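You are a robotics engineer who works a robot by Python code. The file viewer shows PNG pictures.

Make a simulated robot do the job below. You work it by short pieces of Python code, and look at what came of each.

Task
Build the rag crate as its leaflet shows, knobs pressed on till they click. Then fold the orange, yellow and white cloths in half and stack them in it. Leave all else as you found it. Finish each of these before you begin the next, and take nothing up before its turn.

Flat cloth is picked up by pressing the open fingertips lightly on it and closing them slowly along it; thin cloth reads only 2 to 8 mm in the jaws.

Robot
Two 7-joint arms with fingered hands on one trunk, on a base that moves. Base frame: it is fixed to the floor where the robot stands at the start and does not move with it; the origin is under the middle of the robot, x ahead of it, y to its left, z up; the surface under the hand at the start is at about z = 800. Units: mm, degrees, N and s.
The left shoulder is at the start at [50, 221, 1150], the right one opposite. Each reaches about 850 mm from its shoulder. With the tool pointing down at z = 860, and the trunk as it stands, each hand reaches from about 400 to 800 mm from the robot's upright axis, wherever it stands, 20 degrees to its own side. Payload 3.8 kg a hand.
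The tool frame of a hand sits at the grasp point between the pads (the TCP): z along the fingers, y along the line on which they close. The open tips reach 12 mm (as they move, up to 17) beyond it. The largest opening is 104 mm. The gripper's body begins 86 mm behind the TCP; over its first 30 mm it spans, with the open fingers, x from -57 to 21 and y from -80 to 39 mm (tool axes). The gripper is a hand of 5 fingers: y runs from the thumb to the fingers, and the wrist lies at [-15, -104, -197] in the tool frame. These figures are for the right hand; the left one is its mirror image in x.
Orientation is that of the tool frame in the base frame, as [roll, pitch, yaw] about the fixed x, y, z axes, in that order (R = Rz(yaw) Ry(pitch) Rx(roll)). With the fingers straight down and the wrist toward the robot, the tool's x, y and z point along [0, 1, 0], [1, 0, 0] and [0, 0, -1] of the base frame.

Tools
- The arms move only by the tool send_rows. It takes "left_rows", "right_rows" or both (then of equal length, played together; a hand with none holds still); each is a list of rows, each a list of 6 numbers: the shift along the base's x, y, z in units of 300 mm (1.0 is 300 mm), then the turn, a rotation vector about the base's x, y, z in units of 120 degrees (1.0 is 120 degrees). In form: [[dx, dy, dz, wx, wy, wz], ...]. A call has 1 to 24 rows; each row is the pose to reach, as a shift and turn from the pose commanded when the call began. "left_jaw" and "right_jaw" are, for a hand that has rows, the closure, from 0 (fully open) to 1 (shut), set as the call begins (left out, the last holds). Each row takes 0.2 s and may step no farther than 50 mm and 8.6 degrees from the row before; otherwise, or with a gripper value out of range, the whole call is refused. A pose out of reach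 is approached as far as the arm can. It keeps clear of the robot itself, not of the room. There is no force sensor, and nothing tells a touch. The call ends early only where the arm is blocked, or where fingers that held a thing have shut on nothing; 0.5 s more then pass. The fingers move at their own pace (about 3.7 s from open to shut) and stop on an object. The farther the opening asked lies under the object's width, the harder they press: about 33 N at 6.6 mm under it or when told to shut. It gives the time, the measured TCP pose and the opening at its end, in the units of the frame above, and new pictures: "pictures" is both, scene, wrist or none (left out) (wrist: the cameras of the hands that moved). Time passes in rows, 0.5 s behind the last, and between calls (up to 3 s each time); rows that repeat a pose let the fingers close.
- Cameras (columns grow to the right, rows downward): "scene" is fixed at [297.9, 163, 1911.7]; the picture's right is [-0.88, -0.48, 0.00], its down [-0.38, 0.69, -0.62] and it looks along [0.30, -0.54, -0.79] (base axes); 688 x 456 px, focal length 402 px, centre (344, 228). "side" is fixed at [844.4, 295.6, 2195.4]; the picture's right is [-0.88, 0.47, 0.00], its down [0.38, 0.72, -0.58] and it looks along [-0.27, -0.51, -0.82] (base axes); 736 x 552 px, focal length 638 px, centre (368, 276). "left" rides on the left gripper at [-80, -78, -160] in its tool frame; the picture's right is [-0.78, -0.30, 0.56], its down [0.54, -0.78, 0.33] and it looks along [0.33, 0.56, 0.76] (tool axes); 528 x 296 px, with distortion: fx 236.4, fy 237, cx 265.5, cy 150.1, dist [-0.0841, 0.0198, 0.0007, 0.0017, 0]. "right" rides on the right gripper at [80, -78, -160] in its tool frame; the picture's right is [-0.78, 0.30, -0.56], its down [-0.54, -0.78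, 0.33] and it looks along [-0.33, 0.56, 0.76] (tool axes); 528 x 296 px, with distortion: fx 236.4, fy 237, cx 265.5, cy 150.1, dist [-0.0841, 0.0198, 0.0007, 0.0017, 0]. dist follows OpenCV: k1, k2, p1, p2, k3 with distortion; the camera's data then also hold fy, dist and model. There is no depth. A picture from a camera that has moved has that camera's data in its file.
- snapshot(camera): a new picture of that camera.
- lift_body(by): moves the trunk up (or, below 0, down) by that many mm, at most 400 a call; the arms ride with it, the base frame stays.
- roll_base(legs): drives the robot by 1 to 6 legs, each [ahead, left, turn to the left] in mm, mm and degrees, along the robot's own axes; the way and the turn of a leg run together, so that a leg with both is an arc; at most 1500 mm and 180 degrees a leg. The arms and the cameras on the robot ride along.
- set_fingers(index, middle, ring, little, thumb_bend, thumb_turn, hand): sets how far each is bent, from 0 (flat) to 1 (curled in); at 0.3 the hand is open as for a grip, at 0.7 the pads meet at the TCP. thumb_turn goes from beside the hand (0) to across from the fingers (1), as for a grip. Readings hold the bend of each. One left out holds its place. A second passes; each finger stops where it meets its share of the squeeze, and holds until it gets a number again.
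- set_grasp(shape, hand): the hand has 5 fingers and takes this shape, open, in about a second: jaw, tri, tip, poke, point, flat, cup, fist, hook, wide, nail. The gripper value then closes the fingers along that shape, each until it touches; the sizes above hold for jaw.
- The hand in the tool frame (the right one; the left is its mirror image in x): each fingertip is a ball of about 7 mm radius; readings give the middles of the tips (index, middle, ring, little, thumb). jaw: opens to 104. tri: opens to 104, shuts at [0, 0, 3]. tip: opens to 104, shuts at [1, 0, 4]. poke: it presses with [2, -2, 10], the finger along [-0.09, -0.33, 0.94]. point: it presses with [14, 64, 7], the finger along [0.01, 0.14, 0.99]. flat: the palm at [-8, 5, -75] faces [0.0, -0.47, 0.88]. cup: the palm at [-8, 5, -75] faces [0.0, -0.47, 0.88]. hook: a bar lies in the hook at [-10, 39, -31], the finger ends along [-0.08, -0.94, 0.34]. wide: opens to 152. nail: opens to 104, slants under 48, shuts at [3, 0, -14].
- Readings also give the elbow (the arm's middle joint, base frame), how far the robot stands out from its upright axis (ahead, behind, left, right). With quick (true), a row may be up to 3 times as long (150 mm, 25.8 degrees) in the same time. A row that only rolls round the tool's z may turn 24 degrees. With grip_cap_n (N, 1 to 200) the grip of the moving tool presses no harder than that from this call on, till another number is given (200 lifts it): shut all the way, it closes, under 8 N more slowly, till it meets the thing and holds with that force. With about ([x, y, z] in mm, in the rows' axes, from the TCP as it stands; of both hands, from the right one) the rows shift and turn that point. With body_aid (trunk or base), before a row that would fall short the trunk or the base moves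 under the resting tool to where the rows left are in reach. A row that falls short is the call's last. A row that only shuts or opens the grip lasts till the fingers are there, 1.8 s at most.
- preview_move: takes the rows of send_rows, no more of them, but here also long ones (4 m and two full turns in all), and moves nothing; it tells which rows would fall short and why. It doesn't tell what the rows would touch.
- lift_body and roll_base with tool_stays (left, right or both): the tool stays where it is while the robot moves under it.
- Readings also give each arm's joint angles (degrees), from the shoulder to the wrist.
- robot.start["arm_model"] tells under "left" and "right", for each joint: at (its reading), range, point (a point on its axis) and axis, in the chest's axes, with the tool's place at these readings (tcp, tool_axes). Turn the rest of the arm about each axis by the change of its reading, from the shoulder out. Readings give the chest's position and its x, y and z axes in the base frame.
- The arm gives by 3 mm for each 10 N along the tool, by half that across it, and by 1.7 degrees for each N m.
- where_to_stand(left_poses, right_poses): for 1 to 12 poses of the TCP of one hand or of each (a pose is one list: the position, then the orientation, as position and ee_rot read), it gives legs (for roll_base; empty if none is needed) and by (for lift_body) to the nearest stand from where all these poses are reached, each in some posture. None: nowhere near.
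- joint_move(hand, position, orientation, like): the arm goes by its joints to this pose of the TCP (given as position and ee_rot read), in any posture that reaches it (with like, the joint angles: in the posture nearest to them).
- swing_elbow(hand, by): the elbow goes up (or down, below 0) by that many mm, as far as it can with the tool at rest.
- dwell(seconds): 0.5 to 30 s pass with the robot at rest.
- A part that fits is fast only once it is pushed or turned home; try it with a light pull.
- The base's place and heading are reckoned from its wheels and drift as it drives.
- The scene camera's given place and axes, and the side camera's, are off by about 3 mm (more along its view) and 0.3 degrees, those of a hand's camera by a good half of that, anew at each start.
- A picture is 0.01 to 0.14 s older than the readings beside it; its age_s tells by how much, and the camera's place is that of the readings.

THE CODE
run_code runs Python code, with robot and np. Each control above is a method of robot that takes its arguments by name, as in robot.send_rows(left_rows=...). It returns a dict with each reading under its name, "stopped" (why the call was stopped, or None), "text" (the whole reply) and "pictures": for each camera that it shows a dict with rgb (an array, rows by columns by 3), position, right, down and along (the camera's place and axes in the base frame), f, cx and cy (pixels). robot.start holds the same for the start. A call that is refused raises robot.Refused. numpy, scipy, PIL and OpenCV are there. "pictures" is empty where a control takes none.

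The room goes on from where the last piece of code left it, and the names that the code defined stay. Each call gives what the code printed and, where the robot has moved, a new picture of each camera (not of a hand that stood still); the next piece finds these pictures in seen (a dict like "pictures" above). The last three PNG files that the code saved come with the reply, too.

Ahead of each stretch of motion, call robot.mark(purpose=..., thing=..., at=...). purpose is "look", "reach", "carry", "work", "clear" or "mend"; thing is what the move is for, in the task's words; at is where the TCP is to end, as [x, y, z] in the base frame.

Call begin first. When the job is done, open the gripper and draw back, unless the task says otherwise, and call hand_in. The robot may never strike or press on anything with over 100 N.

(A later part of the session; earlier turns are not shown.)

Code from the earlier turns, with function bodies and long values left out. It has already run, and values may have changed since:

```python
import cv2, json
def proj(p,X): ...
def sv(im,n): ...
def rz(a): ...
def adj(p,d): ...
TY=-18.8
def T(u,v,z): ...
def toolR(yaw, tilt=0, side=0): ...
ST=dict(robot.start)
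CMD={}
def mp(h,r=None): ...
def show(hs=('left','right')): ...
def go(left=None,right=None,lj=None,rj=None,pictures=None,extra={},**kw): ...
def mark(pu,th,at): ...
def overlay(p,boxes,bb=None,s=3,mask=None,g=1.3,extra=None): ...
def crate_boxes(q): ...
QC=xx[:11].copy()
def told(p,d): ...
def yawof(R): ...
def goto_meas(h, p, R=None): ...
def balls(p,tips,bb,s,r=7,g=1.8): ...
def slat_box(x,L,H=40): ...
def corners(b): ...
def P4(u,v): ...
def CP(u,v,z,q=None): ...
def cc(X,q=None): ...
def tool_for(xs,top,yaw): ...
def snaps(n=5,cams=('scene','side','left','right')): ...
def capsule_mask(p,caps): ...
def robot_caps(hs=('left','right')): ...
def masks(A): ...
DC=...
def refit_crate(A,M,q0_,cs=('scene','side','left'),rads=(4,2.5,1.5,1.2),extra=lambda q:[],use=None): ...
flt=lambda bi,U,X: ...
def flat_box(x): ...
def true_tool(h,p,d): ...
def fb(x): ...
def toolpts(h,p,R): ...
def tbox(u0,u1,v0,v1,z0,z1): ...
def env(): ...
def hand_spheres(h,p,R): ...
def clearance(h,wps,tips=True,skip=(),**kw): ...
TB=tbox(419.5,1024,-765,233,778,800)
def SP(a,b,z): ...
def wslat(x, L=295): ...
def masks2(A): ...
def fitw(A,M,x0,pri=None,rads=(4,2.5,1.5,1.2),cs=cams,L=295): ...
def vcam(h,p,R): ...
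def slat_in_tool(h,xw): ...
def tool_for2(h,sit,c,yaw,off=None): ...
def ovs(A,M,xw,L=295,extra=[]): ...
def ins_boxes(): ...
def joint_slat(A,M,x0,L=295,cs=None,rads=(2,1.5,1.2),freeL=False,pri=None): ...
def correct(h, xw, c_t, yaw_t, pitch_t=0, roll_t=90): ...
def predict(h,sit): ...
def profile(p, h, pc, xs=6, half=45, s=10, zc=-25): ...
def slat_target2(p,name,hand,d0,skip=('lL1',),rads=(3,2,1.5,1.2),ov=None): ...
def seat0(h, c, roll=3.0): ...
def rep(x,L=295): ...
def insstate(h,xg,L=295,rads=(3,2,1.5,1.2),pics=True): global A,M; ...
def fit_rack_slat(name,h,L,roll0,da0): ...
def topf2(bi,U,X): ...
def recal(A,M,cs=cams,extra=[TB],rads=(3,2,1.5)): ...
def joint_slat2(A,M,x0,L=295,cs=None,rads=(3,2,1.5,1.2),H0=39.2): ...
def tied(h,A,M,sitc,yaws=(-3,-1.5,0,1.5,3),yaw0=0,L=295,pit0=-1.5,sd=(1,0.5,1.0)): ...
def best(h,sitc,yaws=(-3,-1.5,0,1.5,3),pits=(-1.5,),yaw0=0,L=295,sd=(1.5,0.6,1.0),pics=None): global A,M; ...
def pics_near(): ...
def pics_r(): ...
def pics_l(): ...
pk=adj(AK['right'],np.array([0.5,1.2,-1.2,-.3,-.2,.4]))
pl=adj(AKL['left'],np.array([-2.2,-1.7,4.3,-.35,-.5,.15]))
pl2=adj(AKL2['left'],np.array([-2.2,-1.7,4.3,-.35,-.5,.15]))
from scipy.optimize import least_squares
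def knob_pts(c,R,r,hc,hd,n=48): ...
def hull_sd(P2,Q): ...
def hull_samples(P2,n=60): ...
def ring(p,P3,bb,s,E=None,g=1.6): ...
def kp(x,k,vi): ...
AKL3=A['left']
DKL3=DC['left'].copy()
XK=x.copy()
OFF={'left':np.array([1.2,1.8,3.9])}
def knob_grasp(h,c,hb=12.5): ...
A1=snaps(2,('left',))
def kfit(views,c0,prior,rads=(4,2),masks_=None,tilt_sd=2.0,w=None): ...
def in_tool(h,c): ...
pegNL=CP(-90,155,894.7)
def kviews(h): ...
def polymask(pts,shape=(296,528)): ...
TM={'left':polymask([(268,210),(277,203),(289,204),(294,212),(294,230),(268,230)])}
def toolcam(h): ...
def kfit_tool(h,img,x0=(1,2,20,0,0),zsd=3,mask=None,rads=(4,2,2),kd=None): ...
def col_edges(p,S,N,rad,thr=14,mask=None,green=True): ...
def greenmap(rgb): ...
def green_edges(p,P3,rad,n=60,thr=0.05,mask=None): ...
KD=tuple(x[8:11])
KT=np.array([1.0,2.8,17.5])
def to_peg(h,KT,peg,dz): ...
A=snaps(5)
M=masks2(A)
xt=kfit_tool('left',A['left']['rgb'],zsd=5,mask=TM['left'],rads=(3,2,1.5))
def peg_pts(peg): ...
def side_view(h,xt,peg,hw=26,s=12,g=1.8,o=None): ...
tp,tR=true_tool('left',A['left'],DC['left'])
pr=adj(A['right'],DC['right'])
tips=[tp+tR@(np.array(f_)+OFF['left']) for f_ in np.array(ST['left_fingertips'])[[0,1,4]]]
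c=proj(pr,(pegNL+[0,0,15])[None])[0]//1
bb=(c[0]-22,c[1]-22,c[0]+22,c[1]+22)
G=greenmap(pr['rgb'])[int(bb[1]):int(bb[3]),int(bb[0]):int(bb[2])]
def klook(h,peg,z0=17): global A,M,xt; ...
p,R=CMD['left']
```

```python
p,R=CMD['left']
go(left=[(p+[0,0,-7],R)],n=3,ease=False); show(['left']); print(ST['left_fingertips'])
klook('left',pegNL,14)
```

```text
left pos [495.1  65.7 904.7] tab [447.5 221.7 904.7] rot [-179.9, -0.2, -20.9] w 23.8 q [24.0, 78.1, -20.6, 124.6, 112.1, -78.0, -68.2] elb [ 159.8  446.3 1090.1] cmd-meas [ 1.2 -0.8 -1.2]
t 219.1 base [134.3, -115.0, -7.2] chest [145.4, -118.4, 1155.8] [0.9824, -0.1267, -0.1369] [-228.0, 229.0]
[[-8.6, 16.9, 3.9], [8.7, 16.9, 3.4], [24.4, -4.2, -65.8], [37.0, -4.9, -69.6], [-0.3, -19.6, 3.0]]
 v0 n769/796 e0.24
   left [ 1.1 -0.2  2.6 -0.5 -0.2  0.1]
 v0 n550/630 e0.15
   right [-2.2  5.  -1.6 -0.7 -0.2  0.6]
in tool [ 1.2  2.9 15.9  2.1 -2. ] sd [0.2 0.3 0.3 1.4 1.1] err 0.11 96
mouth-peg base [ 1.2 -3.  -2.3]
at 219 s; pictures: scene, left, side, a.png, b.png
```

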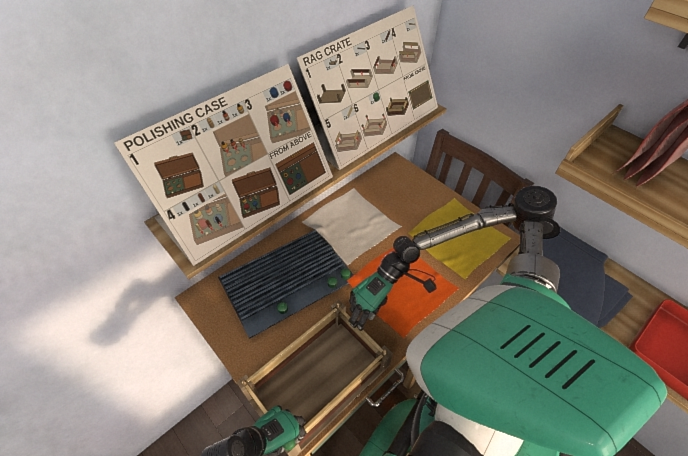

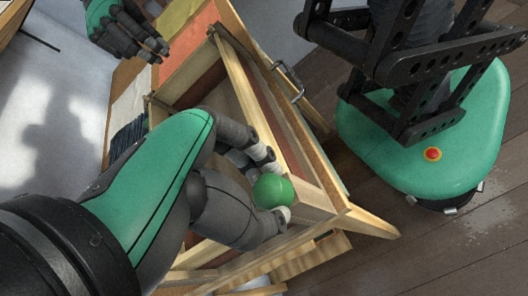

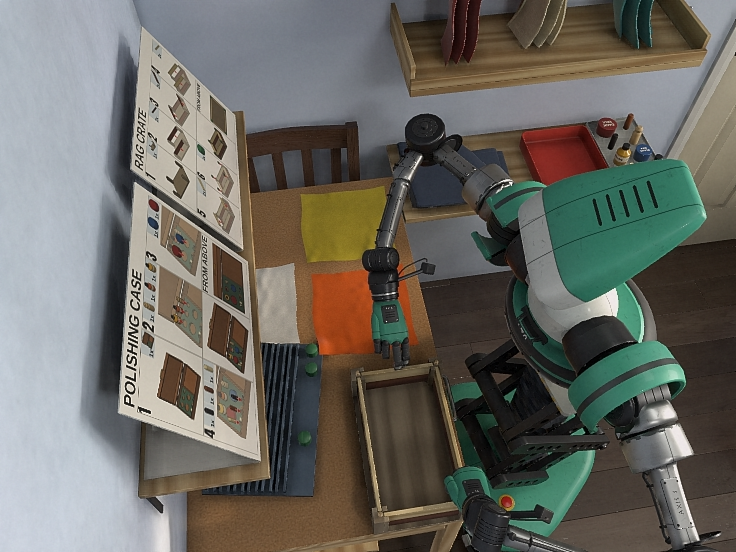

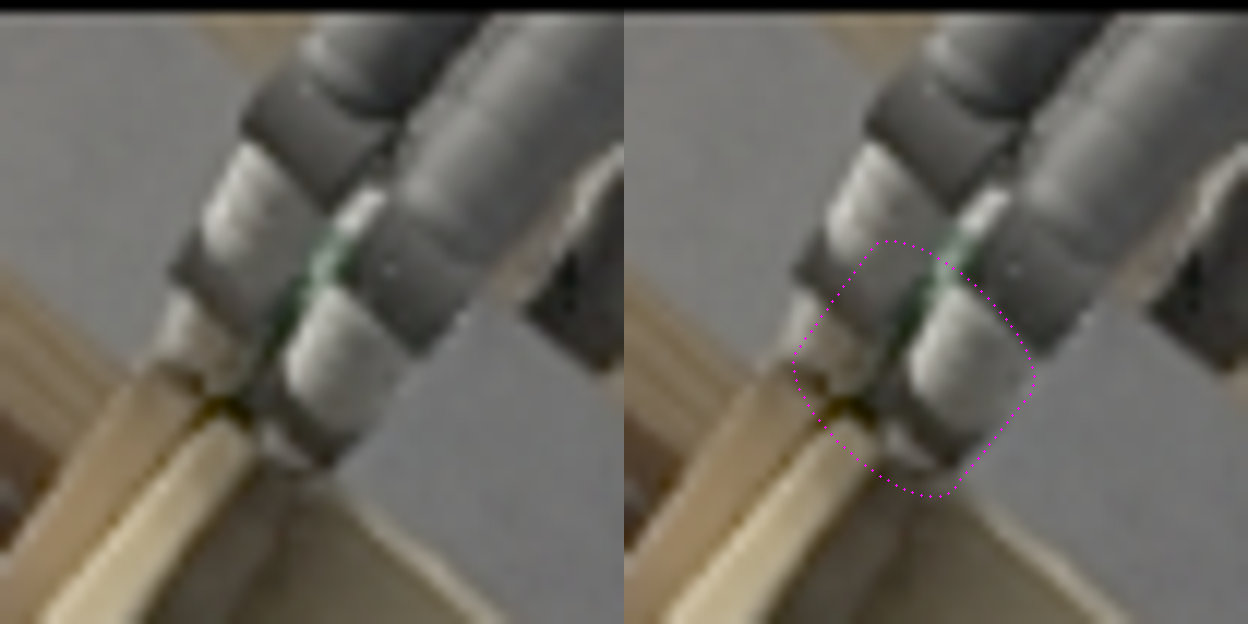

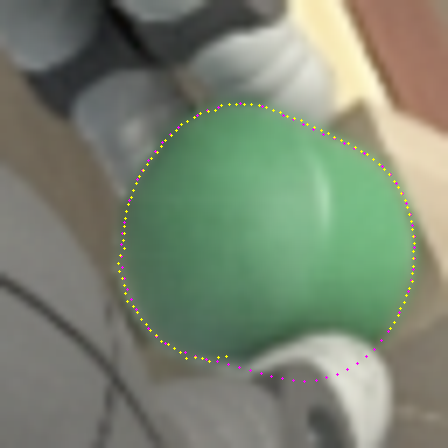

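```python
p,R=CMD['left']
go(left=[(p,R),(p+[0,0,5.5],R)],n=2,ease=False,lj=1-35/104); show(['left']); print(ST['left_fingertips'])
A=snaps(6); M=masks2(A); recal(A,M,['left','right'],extra=[TB]+ins_boxes())
def kaxis(h,peg,h0=1,mask=None,free_r=False,img=None):
    # knob upright on the peg's axis: fit its height (and a camera shift across)
    p=adj(A[h],DC[h]); x=np.array([h0,0,0,KD[0]],float)
    P=lambda x:knob_pts(peg+[x[1],x[2],x[0]],np.eye(3),x[3],*KD[1:])
    for rad in(4,2,1.5):
        e=green_edges(p,P(x),rad,n=120,mask=mask)
        r_=least_squares(lambda x:np.r_[hull_sd(proj(p,P(x)),e),x[1:3]/.3*3,(x[3]-KD[0])/(1 if free_r else .01)],x,loss='linear'); x=r_.x
    c=proj(p,P(x)).mean(0); kaxis.im=ring(p,P(x),(c[0]//1-36,c[1]//1-36,c[0]//1+36,c[1]//1+36),7,e,g=1.3)
    print('height over post %.1f'%x[0],np.round(x[1:],2),'err %.2f'%np.median(abs(r_.fun))); return x
xa=kaxis('left',pegNL,2,TM['left'],True); sv(kaxis.im,'a.png')
pr=adj(A['right'],DC['right']); c=proj(pr,(pegNL+[0,0,15])[None])[0]//1; bb=(c[0]-26,c[1]-26,c[0]+26,c[1]+26)
sv(np.hstack([overlay(pr,[],bb,12,g=1.8),ring(pr,knob_pts(pegNL+[0,0,xa[0]],np.eye(3),xa[3],*KD[1:]),bb,12,g=1.8)]),'b.png')
```

```text
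left pos [495.5  65.9 909.9] tab [447.8 222.1 909.9] rot [-179.9, -0.2, -20.8] w 29.8 q [24.5, 78.1, -20.2, 124.7, 112.6, -78.5, -67.8] elb [ 159.7  446.3 1091.1] cmd-meas [ 0.8 -1.  -0.9]
t 220.0 base [134.3, -115.0, -7.2] chest [145.6, -118.3, 1155.7] [0.9824, -0.1268, -0.1371] [-228.0, 229.0]
[[-8.7, 20.7, 4.0], [9.4, 20.4, 4.7], [24.4, -4.2, -65.8], [37.0, -4.9, -69.6], [0.3, -23.7, 3.0]]
 v0 n786/811 e0.24
   left [ 0.8 -0.4  3.  -0.4 -0.3  0.1]
 v0 n560/627 e0.13
   right [-2.   5.  -1.5 -0.7 -0.2  0.6]
height over post 0.2 [ 0.   0.  14.6] err 0.12
at 220 s; pictures: scene, left, side, a.png, b.png
```

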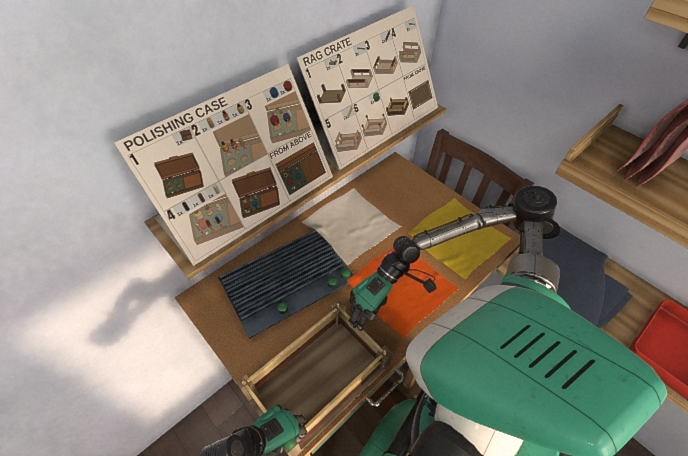

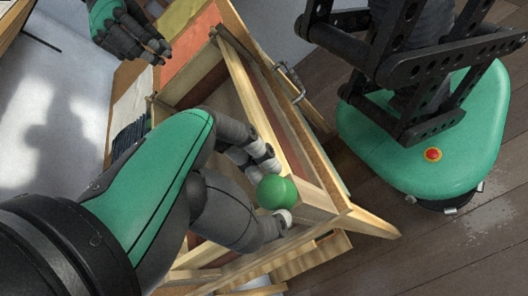

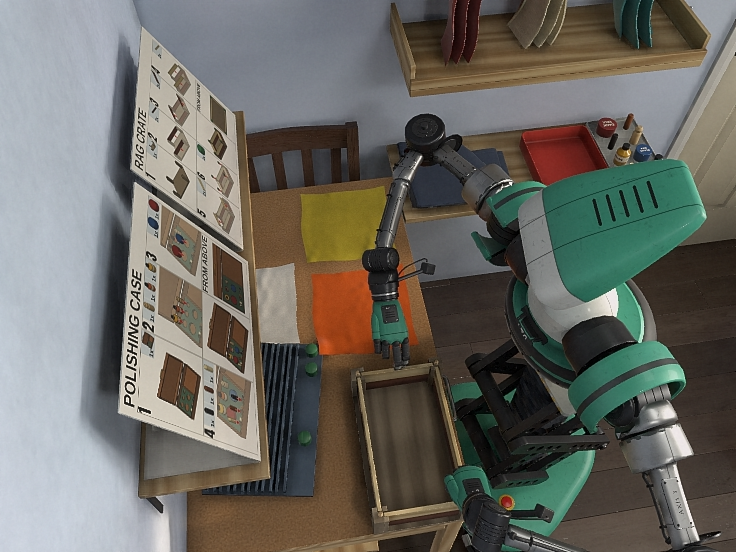

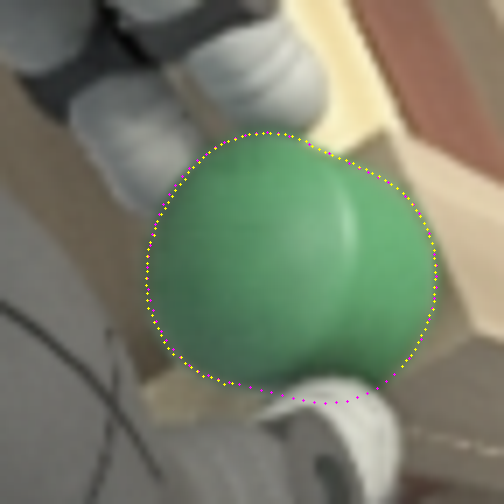

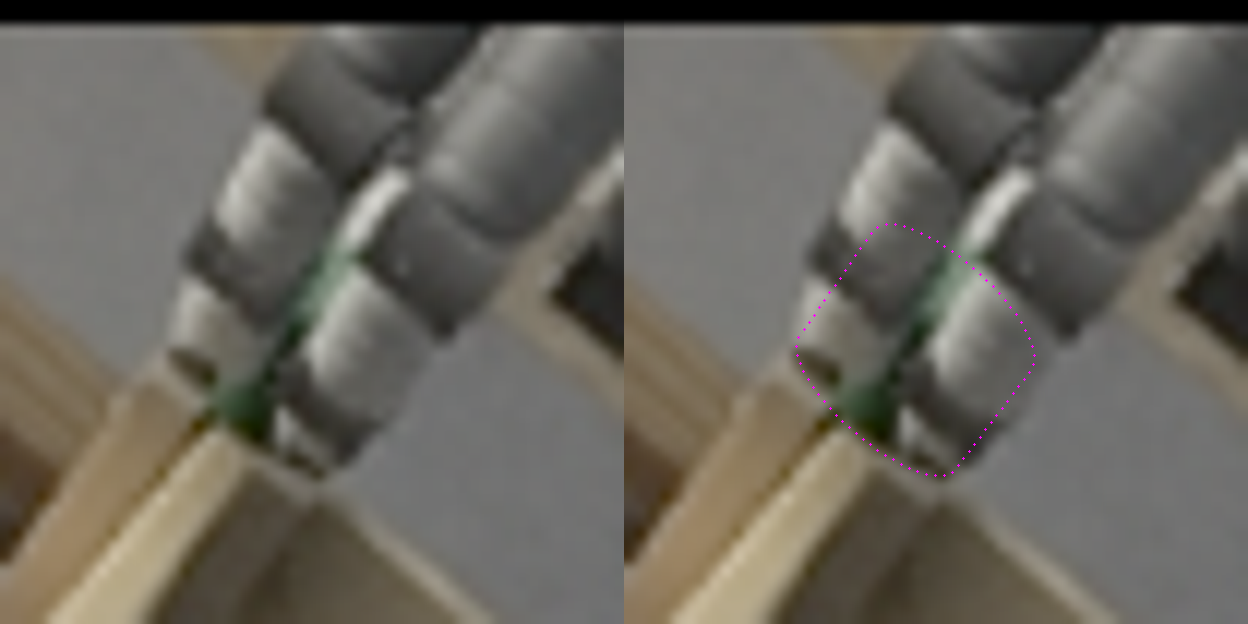

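```python
KD=(14.6,18.7,2.3)
p,R=CMD['left']
go(left=[(p,R)],n=1,ease=False,lj=1,extra=dict(grip_cap_n=28)); show(['left']); print(ST['left_fingertips'])
go(left=[(p+[0,0,-12],R)],n=4,ease=False); show(['left']); print(ST['left_fingertips'])
A=snaps(6); M=masks2(A); recal(A,M,['left','right'],extra=[TB]+ins_boxes())
xa=kaxis('left',pegNL,0,TM['left'],True); sv(kaxis.im,'a.png')
def oview(o,peg,hh,hw=26,s=12,g=1.8):
    pr=adj(A[o],DC[o]); c=proj(pr,(peg+[0,0,15])[None])[0]//1; bb=(c[0]-hw,c[1]-hw,c[0]+hw,c[1]+hw)
    return np.hstack([overlay(pr,[],bb,s,g=g),ring(pr,knob_pts(peg+[0,0,hh],np.eye(3),*KD),bb,s,g=g)])
sv(oview('right',pegNL,xa[0]),'b.png')
```

```text
left pos [495.5  65.8 910.3] tab [447.9 222.  910.3] rot [-179.9, -0.2, -20.8] w 20.8 q [24.5, 78.1, -20.2, 124.7, 112.7, -78.6, -67.7] elb [ 160.7  446.6 1091. ] cmd-meas [ 0.8 -0.9 -1.3]
t 221.3 base [134.3, -115.0, -7.2] chest [145.5, -118.4, 1155.8] [0.9824, -0.1267, -0.137] [-228.0, 229.0]
[[-9.3, 17.7, 4.7], [10.3, 15.4, 2.5], [25.0, -7.4, -59.9], [35.9, -7.3, -66.0], [-0.5, -19.1, 3.4]]
left pos [496.1  65.2 905.2] tab [448.6 221.6 905.2] rot [180.0, -0.6, -20.8] w 20.4 q [23.8, 78.1, -20.3, 124.6, 112.1, -77.6, -68.5] elb [ 159.6  446.2 1091. ] cmd-meas [ 0.2 -0.3 -8.2]
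t 222.4 base [134.3, -114.9, -7.2] chest [144.5, -118.8, 1155.8] [0.9826, -0.1267, -0.1361] [-228.0, 229.0]
[[-9.9, 17.6, 4.0], [7.9, 16.0, 2.7], [24.9, -5.0, -64.4], [37.1, -5.9, -69.9], [-0.5, -19.1, 3.4]]
 v0 n763/807 e0.24
   left [ 0.9 -0.1  3.2 -0.4 -0.3  0.1]
 v0 n549/629 e0.14
   right [-2.1  5.1 -1.4 -0.7 -0.2  0.6]
height over post -0.8 [-0.1 -0.1 14.6] err 0.19
at 222 s; pictures: scene, left, side, a.png, b.png
```

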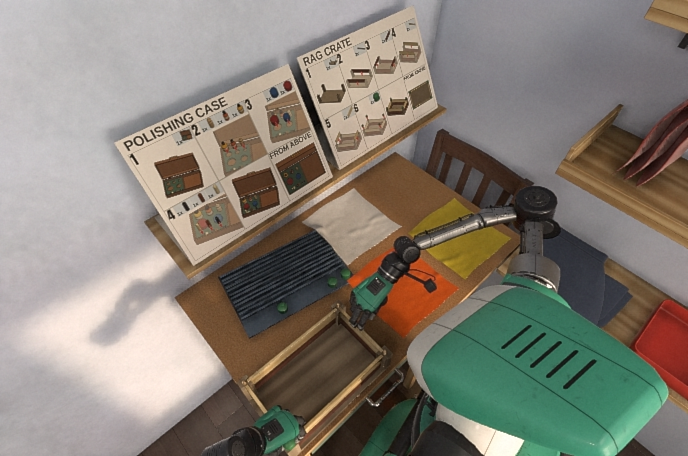

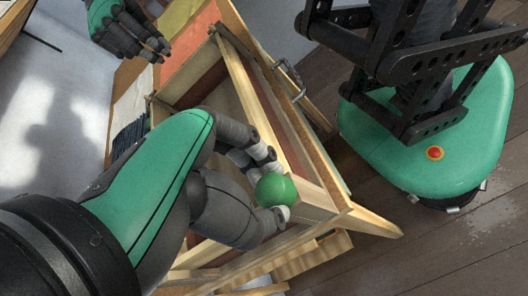

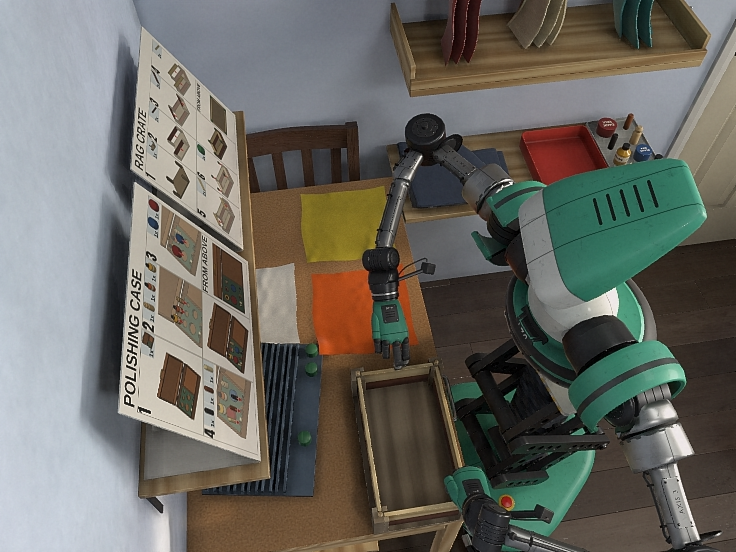

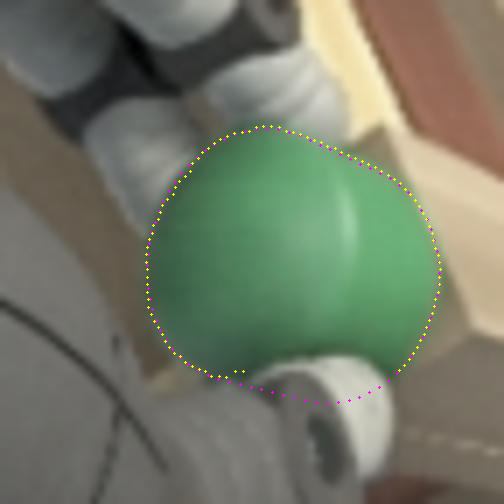

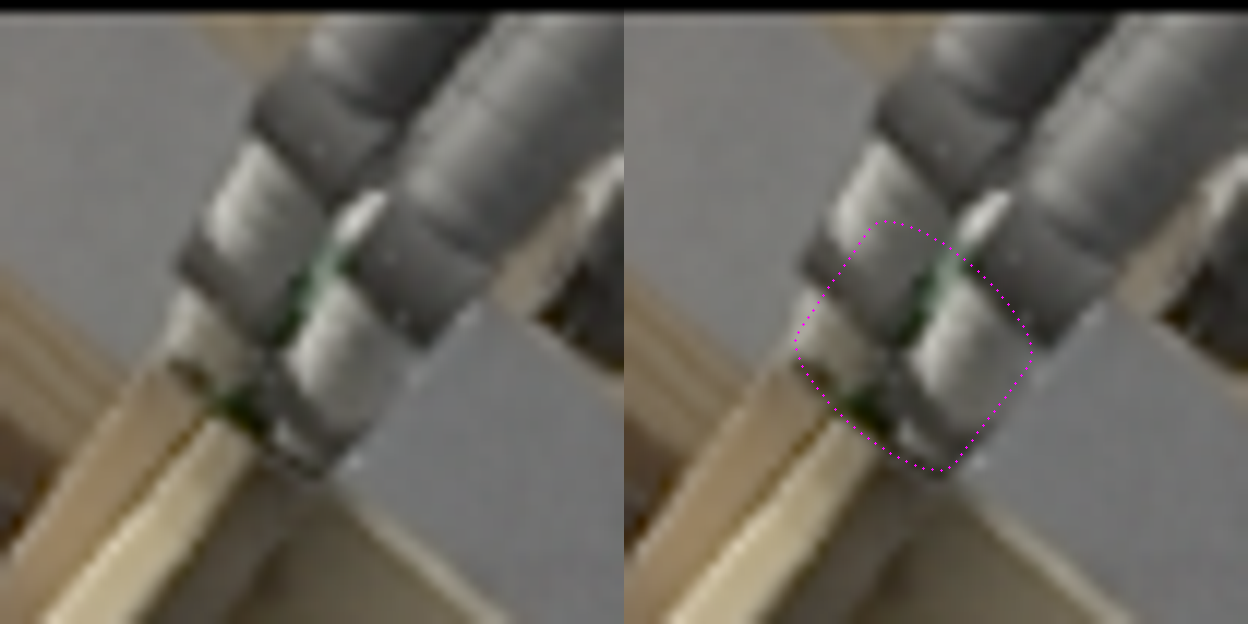

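```python
p2,R=CMD['left']; z0=mp('left')[0][2]
go(left=[(np.r_[p2[:2],z0-1],R)],n=2,ease=False,lj=1,extra=dict(grip_cap_n=3)); show(['left']); print(ST['left_fingertips'])
go(left=[(np.r_[p2[:2],z0+6],R)],n=3,ease=False); show(['left']); print(ST['left_fingertips'])
A=snaps(6); M=masks2(A); recal(A,M,['left','right'],extra=[TB]+ins_boxes())
xa=kaxis('left',pegNL,2,TM['left'],True); sv(kaxis.im,'a.png'); sv(oview('right',pegNL,xa[0]),'b.png')
```

```text
left pos [495.7  65.5 906.8] tab [448.1 221.8 906.8] rot [180.0, -0.4, -20.8] w 21.2 q [23.9, 78.3, -20.2, 124.7, 112.4, -77.9, -68.3] elb [ 159.5  447.3 1091. ] cmd-meas [ 0.6 -0.6 -2.6]
t 223.3 base [134.3, -115.0, -7.2] chest [145.4, -118.7, 1155.6] [0.9824, -0.1268, -0.1372] [-228.0, 229.0]
[[-8.7, 18.1, 3.7], [9.3, 17.0, 2.7], [25.7, -5.1, -65.9], [37.1, -5.9, -69.9], [1.4, -20.1, 2.7]]
left pos [495.   65.7 911.5] tab [447.4 221.7 911.5] rot [-179.9, -0.2, -20.8] w 22.6 q [24.5, 78.2, -19.9, 124.9, 112.7, -78.6, -67.6] elb [ 159.3  447.3 1091.9] cmd-meas [ 1.3 -0.8 -0.3]
t 224.2 base [134.3, -115.0, -7.1] chest [145.5, -118.3, 1155.8] [0.9824, -0.1267, -0.1371] [-228.0, 229.0]
[[-8.7, 18.1, 3.7], [8.6, 18.1, 4.8], [25.2, -6.0, -63.0], [37.2, -8.0, -67.3], [1.4, -20.1, 2.7]]
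 v0 n784/816 e0.20
   left [ 1.1 -0.3  3.1 -0.4 -0.3  0.1]
 v0 n563/641 e0.16
   right [-2.   5.1 -1.5 -0.7 -0.2  0.6]
height over post -1.0 [-0.1 -0.  14.7] err 0.20
at 224 s; pictures: scene, left, side, a.png, b.png
```

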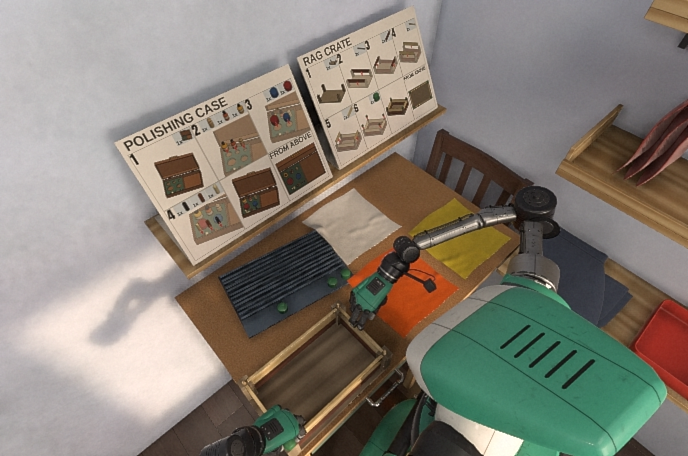

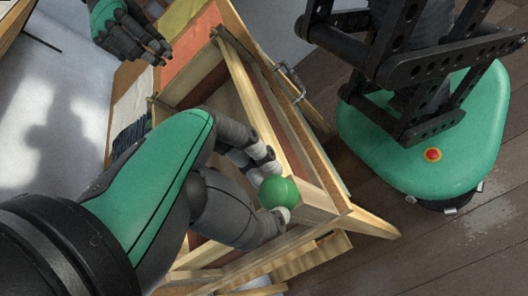

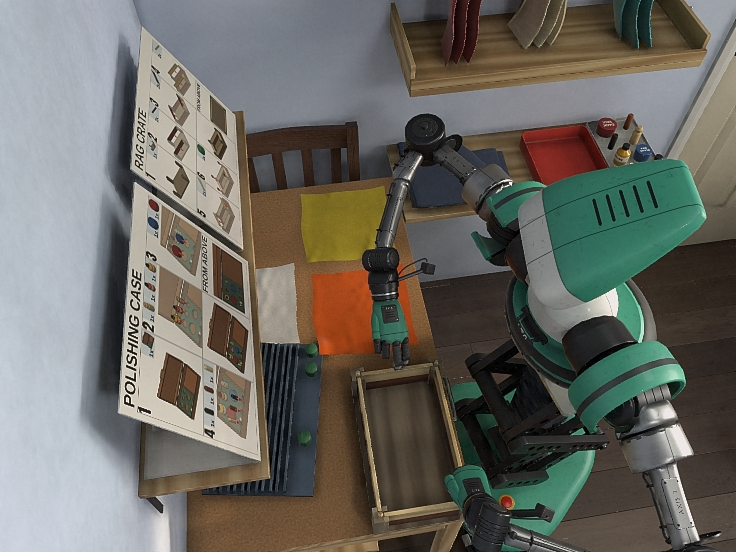

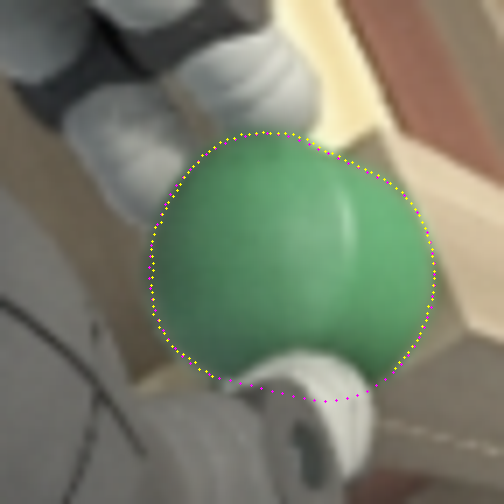

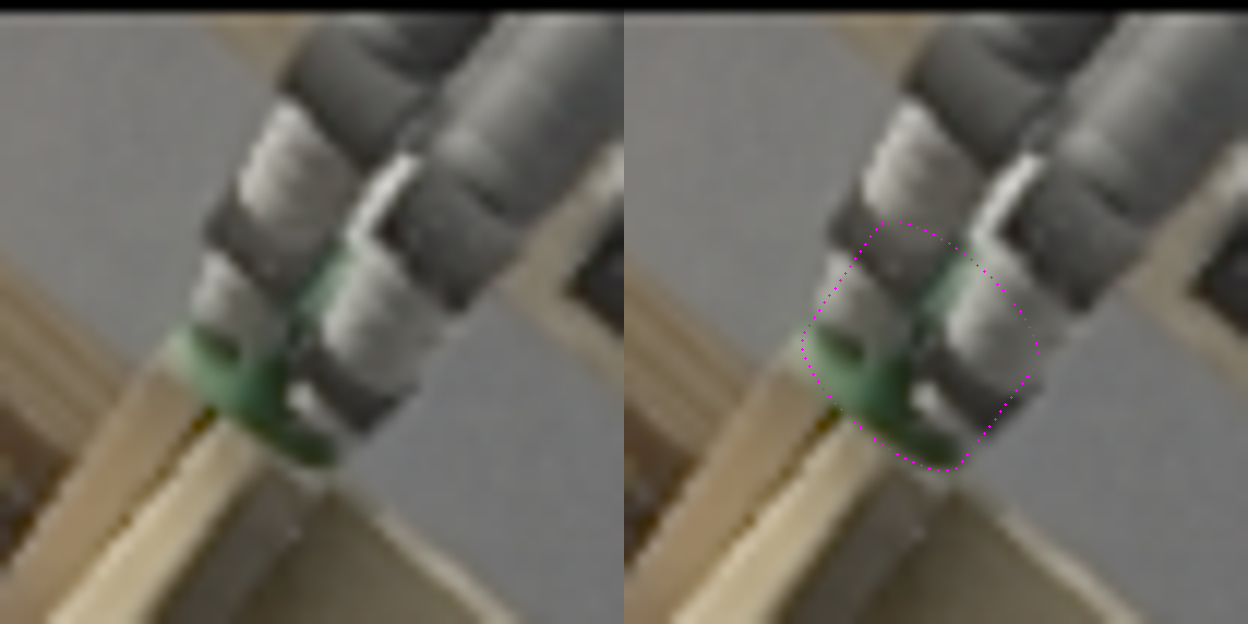

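```python
KD=(14.58,18.7,2.3)
views=[(adj(AKL3,DKL3),[1,2,3,4]),(pk,[1,2,3,4]),(pl,[1,2]),(pl2,[1,2])]
def kp2(x,k,vi): return knob_pts(np.r_[x[2*k-2:2*k],x[8]]+x[9+3*vi:12+3*vi],np.eye(3),*KD)
x=np.r_[XK[:8],806,np.zeros(12)]
for rad in(3,1.5):
    E=[(vi,k,green_edges(p,kp2(x,k,vi),rad)) for vi,(p,ks) in enumerate(views) for k in ks]
    f=lambda x:np.concatenate([hull_sd(proj(views[vi][0],kp2(x,k,vi)),e) for vi,k,e in E if len(e)]+[x[9:]/1.0])
    r_=least_squares(f,x,loss='soft_l1',f_scale=.3); x=r_.x; print(np.round(x,1),np.median(abs(r_.fun)))
XK2=x.copy()
KN={k:np.r_[x[2*k-2:2*k],x[8]] for k in(1,2,3,4)}
print(kfit_tool('left',A1['left']['rgb'],(0,0,14,0,0),zsd=5,mask=TM['left'],rads=(3,2,1.5)))
tp,tR=true_tool('left',A['left'],DC['left']); print('knob now in tool',tR.T@(pegNL+[0,0,-1]-tp), ST['left_fingertips'])
p,R=CMD['left']; Rk=toolR(TY-76)
hov=np.r_[KN[1][:2],0]+[0.5,1.8,850]
W=[(p+[0,0,22],R),(T(560,160,945),toolR(TY-86)),(T(700,55,925),toolR(TY-79)),(hov+[0,0,22],Rk),(hov,Rk)]
clearance('left',W)
```

```text
[ 726.1 -237.4  706.  -280.9  640.5 -384.7  618.8 -431.4  808.6   -0.1   -0.    -0.3    0.2    0.3    0.     0.1   -0.2    0.4   -0.2   -0.1   -0. ] 0.19510125749340457
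[ 726.  -237.4  706.  -280.8  640.6 -384.5  618.9 -431.2  808.8   -0.1    0.1   -0.3    0.1    0.3    0.1    0.2   -0.2    0.3   -0.2   -0.1   -0.1] 0.18798898483947823
in tool [-1.1  1.2 15.   3.1 -1.2] sd [0.2 0.3 0.4 1.7 1.3] err 0.17 97
[-1.1  1.2 15.   3.1 -1.2]
knob now in tool [-1.   0.4 21.8] [[-8.7, 18.1, 3.7], [8.6, 18.1, 4.8], [25.2, -6.0, -63.0], [37.2, -8.0, -67.3], [1.4, -20.1, 2.7]]
left 14 rows; joint margin 19; near: {('tip', 'post-11'): (11, 0), ('wrist', 'shelf'): (23, 11), ('tip', 'rack'): (11, 13)}
at 224 s; pictures: none, as the robot has not moved
```

```python
OFF['left']=np.array([-0.6,0.5,0.])
mark('clear','green knob',p+[0,0,22])
go(left=[(p+[0,0,2],R)],n=1,ease=False,lj=1-40/104,extra=dict(grip_cap_n=7))
mark('reach','green knob',hov)
go(left=W); show(['left'])
A=snaps(4); M=masks2(A); DC['left']=DKL3.copy(); recal(A,M,['left'],extra=[TB]+ins_boxes())
xk=kfit([adj(A['left'],DC['left'])],KN[1],lambda x:(x[2]-808.5)/.3,tilt_sd=.1,rads=(3,1.5)); sv(kfit.im,'a.png')
g=knob_grasp('left',xk[:3],14.3); print(g,g-CMD['left'][0])
sv(oview('right',pegNL,0),'b.png')
```

```text
left pos [ 725.1 -234.9  851. ] tab [762.1  11.3 851. ] rot [179.9, 0.1, -4.7] w 39.6 q [71.0, 3.9, -50.2, 47.8, 76.2, -75.3, -58.2] elb [ 435.4  210.4 1035. ] cmd-meas [ 1.4 -0.7 -1. ]
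t 228.1 base [134.3, -114.9, -7.2] chest [145.7, -118.4, 1155.7] [0.9824, -0.1267, -0.1373] [-228.0, 229.0]
 v0 n154/189 e0.17
   left [ 0.4 -0.7  5.1 -0.3 -0.3  0. ]
knob [ 727.4 -236.3  808.5   -0.    -0. ] err 0.21 [60]
[ 728.5 -235.2  819.4] [  2.    0.4 -30.6]
at 228 s; pictures: scene, left, side, a.png, b.png
```

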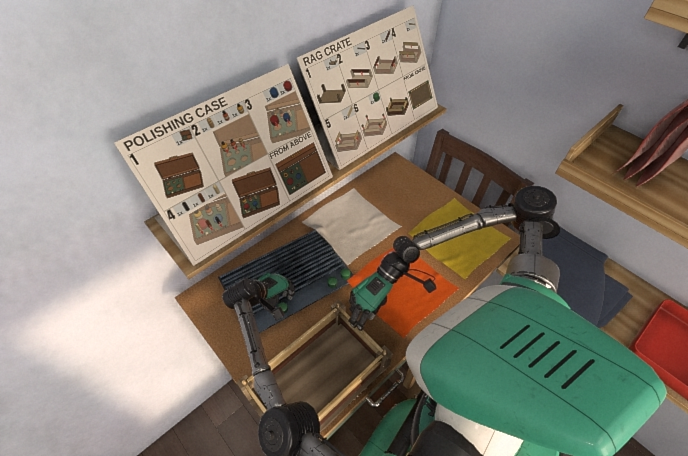

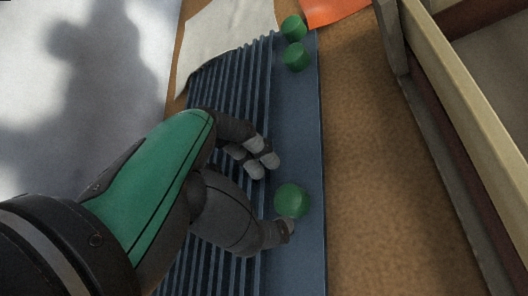

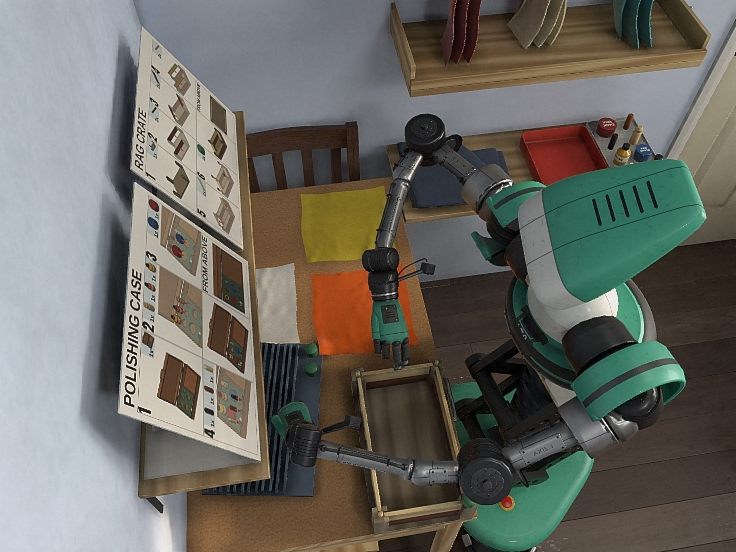

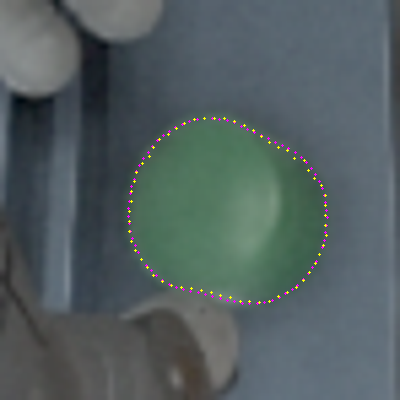

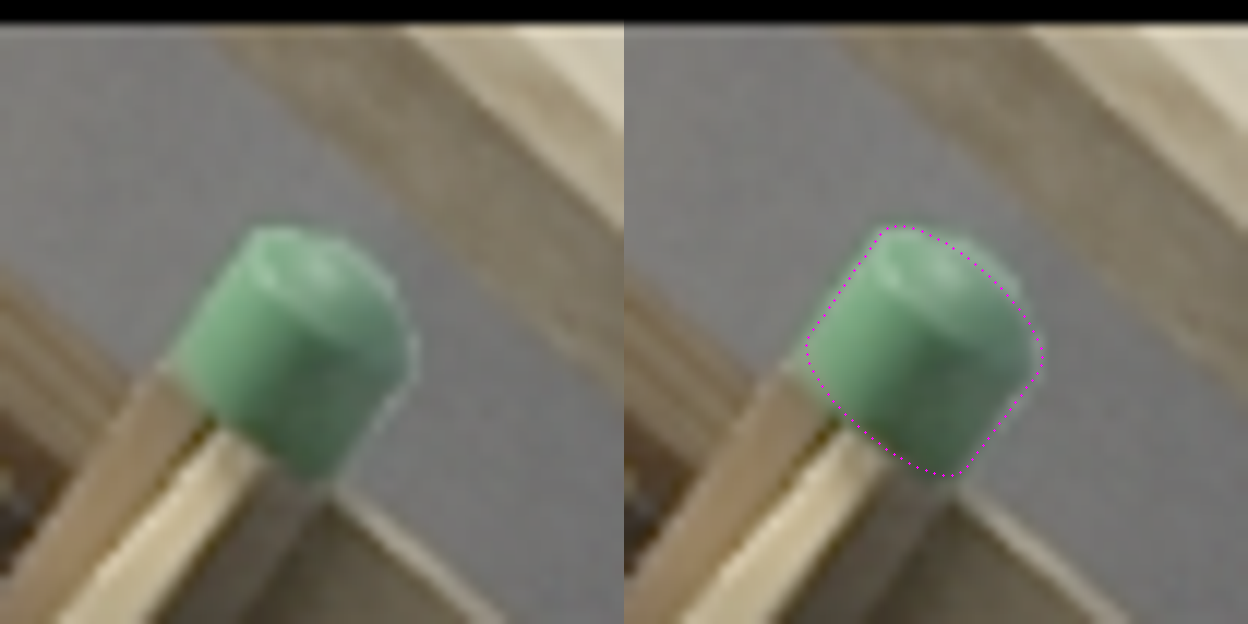

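```python
kt0=in_tool('left',xk[:3]); xt=kfit_tool('left',A['left']['rgb'],(*kt0,0,0),zsd=3,rads=(3,2,1.5)); print(kt0)
ktm=0.5*(kt0+xt[:3]); p,R=CMD['left']; g=p+R@(ktm-np.array([-1.0,0.5,18.0])); print(g)
mark('reach','green knob',g)
go(left=[(g+[0,0,16],R),(g,R)],n=3,ease=False)
go(left=[(g,R)],n=1,ease=False,lj=1,extra=dict(grip_cap_n=7))
show(['left']); print(ST['left_fingertips'])
A=snaps(4,('left',)); xt=kfit_tool('left',A['left']['rgb'],(-1,.5,18,0,0),zsd=5,mask=TM['left'],rads=(3,2,1.5)); sv(kfit_tool.im,'a.png')
pegFL=CP(90,155,894.7); Rn=toolR(TY-76); KT=np.array([-1,.5,16.5])
hov=pegFL+[0,0,20]-Rn@KT-[0.7-1,-0.5+1,3.6+.7]
W=[(g+[0,0,30],R),(T(735,50,915),R),(hov+[0,0,10]+rz(TY)@[22,-36,0],Rn),(hov,Rn)]
clearance('left',W)
```

```text
in tool [ 1.9  1.3 48.9  1.4  0. ] sd [0.2 0.2 0.8 1.7 1.8] err 0.19 120
[ 0.8 -0.4 48.4]
[ 728.8 -235.8  819.4]
left pos [ 728.1 -234.7  820.4] tab [764.9  12.5 820.4] rot [179.9, 0.0, -4.7] w 23.2 q [69.9, 2.0, -50.1, 42.5, 75.9, -72.6, -62.5] elb [ 434.9  199.7 1030. ] cmd-meas [ 0.7 -1.1 -1. ]
t 230.8 base [134.3, -115.0, -7.2] chest [145.6, -118.5, 1155.7] [0.9824, -0.1267, -0.1372] [-228.0, 229.0]
[[-9.5, 18.2, 3.8], [8.1, 15.4, 3.9], [25.3, -7.3, -60.1], [36.7, -7.6, -66.2], [0.2, -21.5, 3.1]]
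in tool [-2.4 -0.9 15.8  8.8 -3.8] sd [0.3 0.4 0.4 1.4 0.9] err 0.18 95
left 10 rows; joint margin 26; near: {('tip', 'rack'): (11, 0), ('tip', 'post11'): (5, 9)}
at 231 s; pictures: scene, left, side, a.png
```

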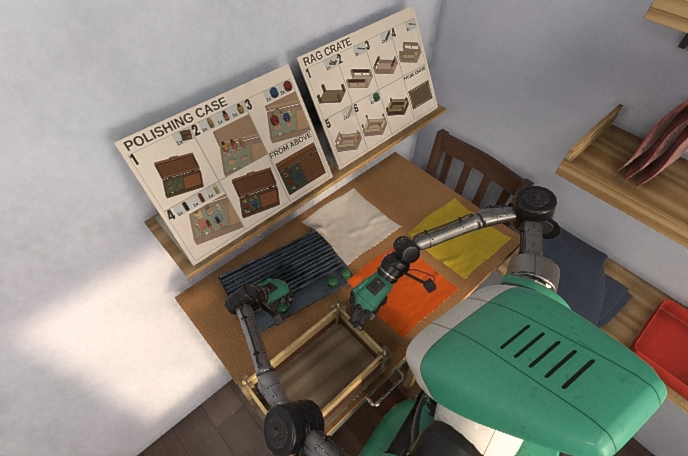

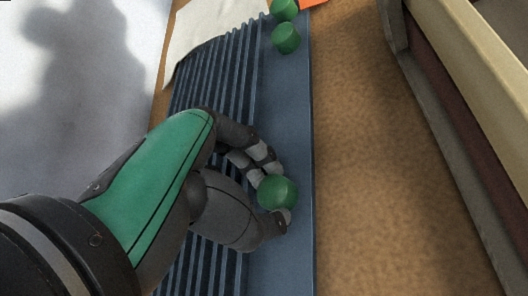

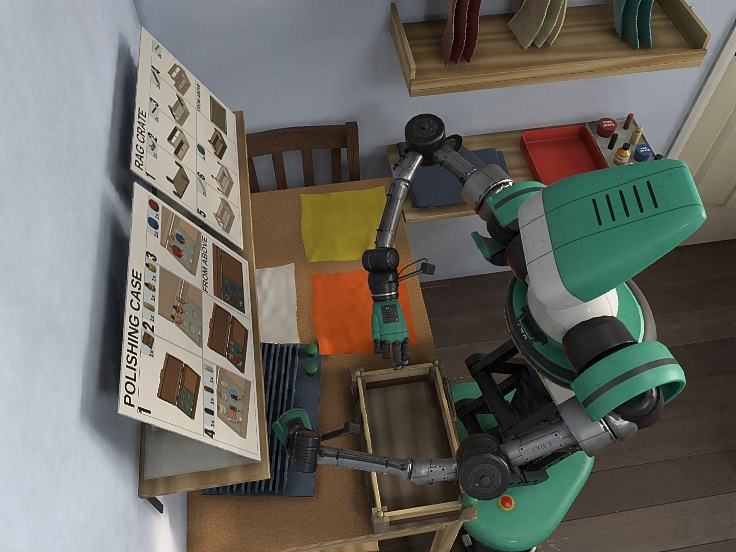

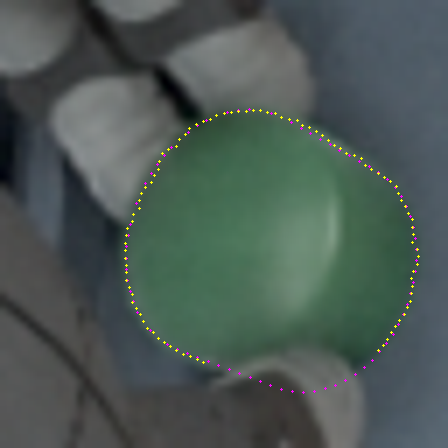

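```python
mark('carry','green knob',hov)
go(left=W); show(['left']); print(ST['left_fingertips'])
DC['left']=np.array([0.7,-0.6,3.9,-.3,-.3,.1]); KT=np.array([-1,0,15.]); klook('left',pegFL,15)
sv(overlay(adj(A['left'],DC['left']),crate_boxes(QC)+ins_boxes(),(180,60,420,296),4,mask=M['left'],g=1.3,extra=peg_pts(pegFL)),'c.png')
```

```text
left pos [666.4   6.9 927.6] tab [628.6 221.3 927.6] rot [179.8, -0.1, -4.6] w 21.6 q [56.8, 45.0, -35.7, 91.0, 92.3, -89.7, -54.5] elb [ 309.4  385.3 1024.1] cmd-meas [ 1.1 -1.8 -0.7]
t 233.3 base [134.3, -115.0, -7.2] chest [145.7, -118.0, 1155.4] [0.9823, -0.1269, -0.1376] [-228.0, 229.0]
[[-9.5, 18.2, 3.8], [8.1, 15.4, 3.9], [25.2, -4.6, -64.9], [36.9, -5.0, -69.8], [-0.3, -21.6, 2.8]]
 v0 n521/581 e0.17
   left [-0.  -0.4  4.  -0.4 -0.4  0.1]
 v0 n633/714 e0.19
   right [-1.9  5.1 -1.5 -0.6 -0.2  0.6]
in tool [-2.5 -0.4 16.2  5.3 -3. ] sd [0.2 0.4 0.4 1.5 1.1] err 0.16 96
mouth-peg base [-0.9  0.7 21.8]
at 233 s; pictures: scene, left, side, a.png, b.png, c.png
```

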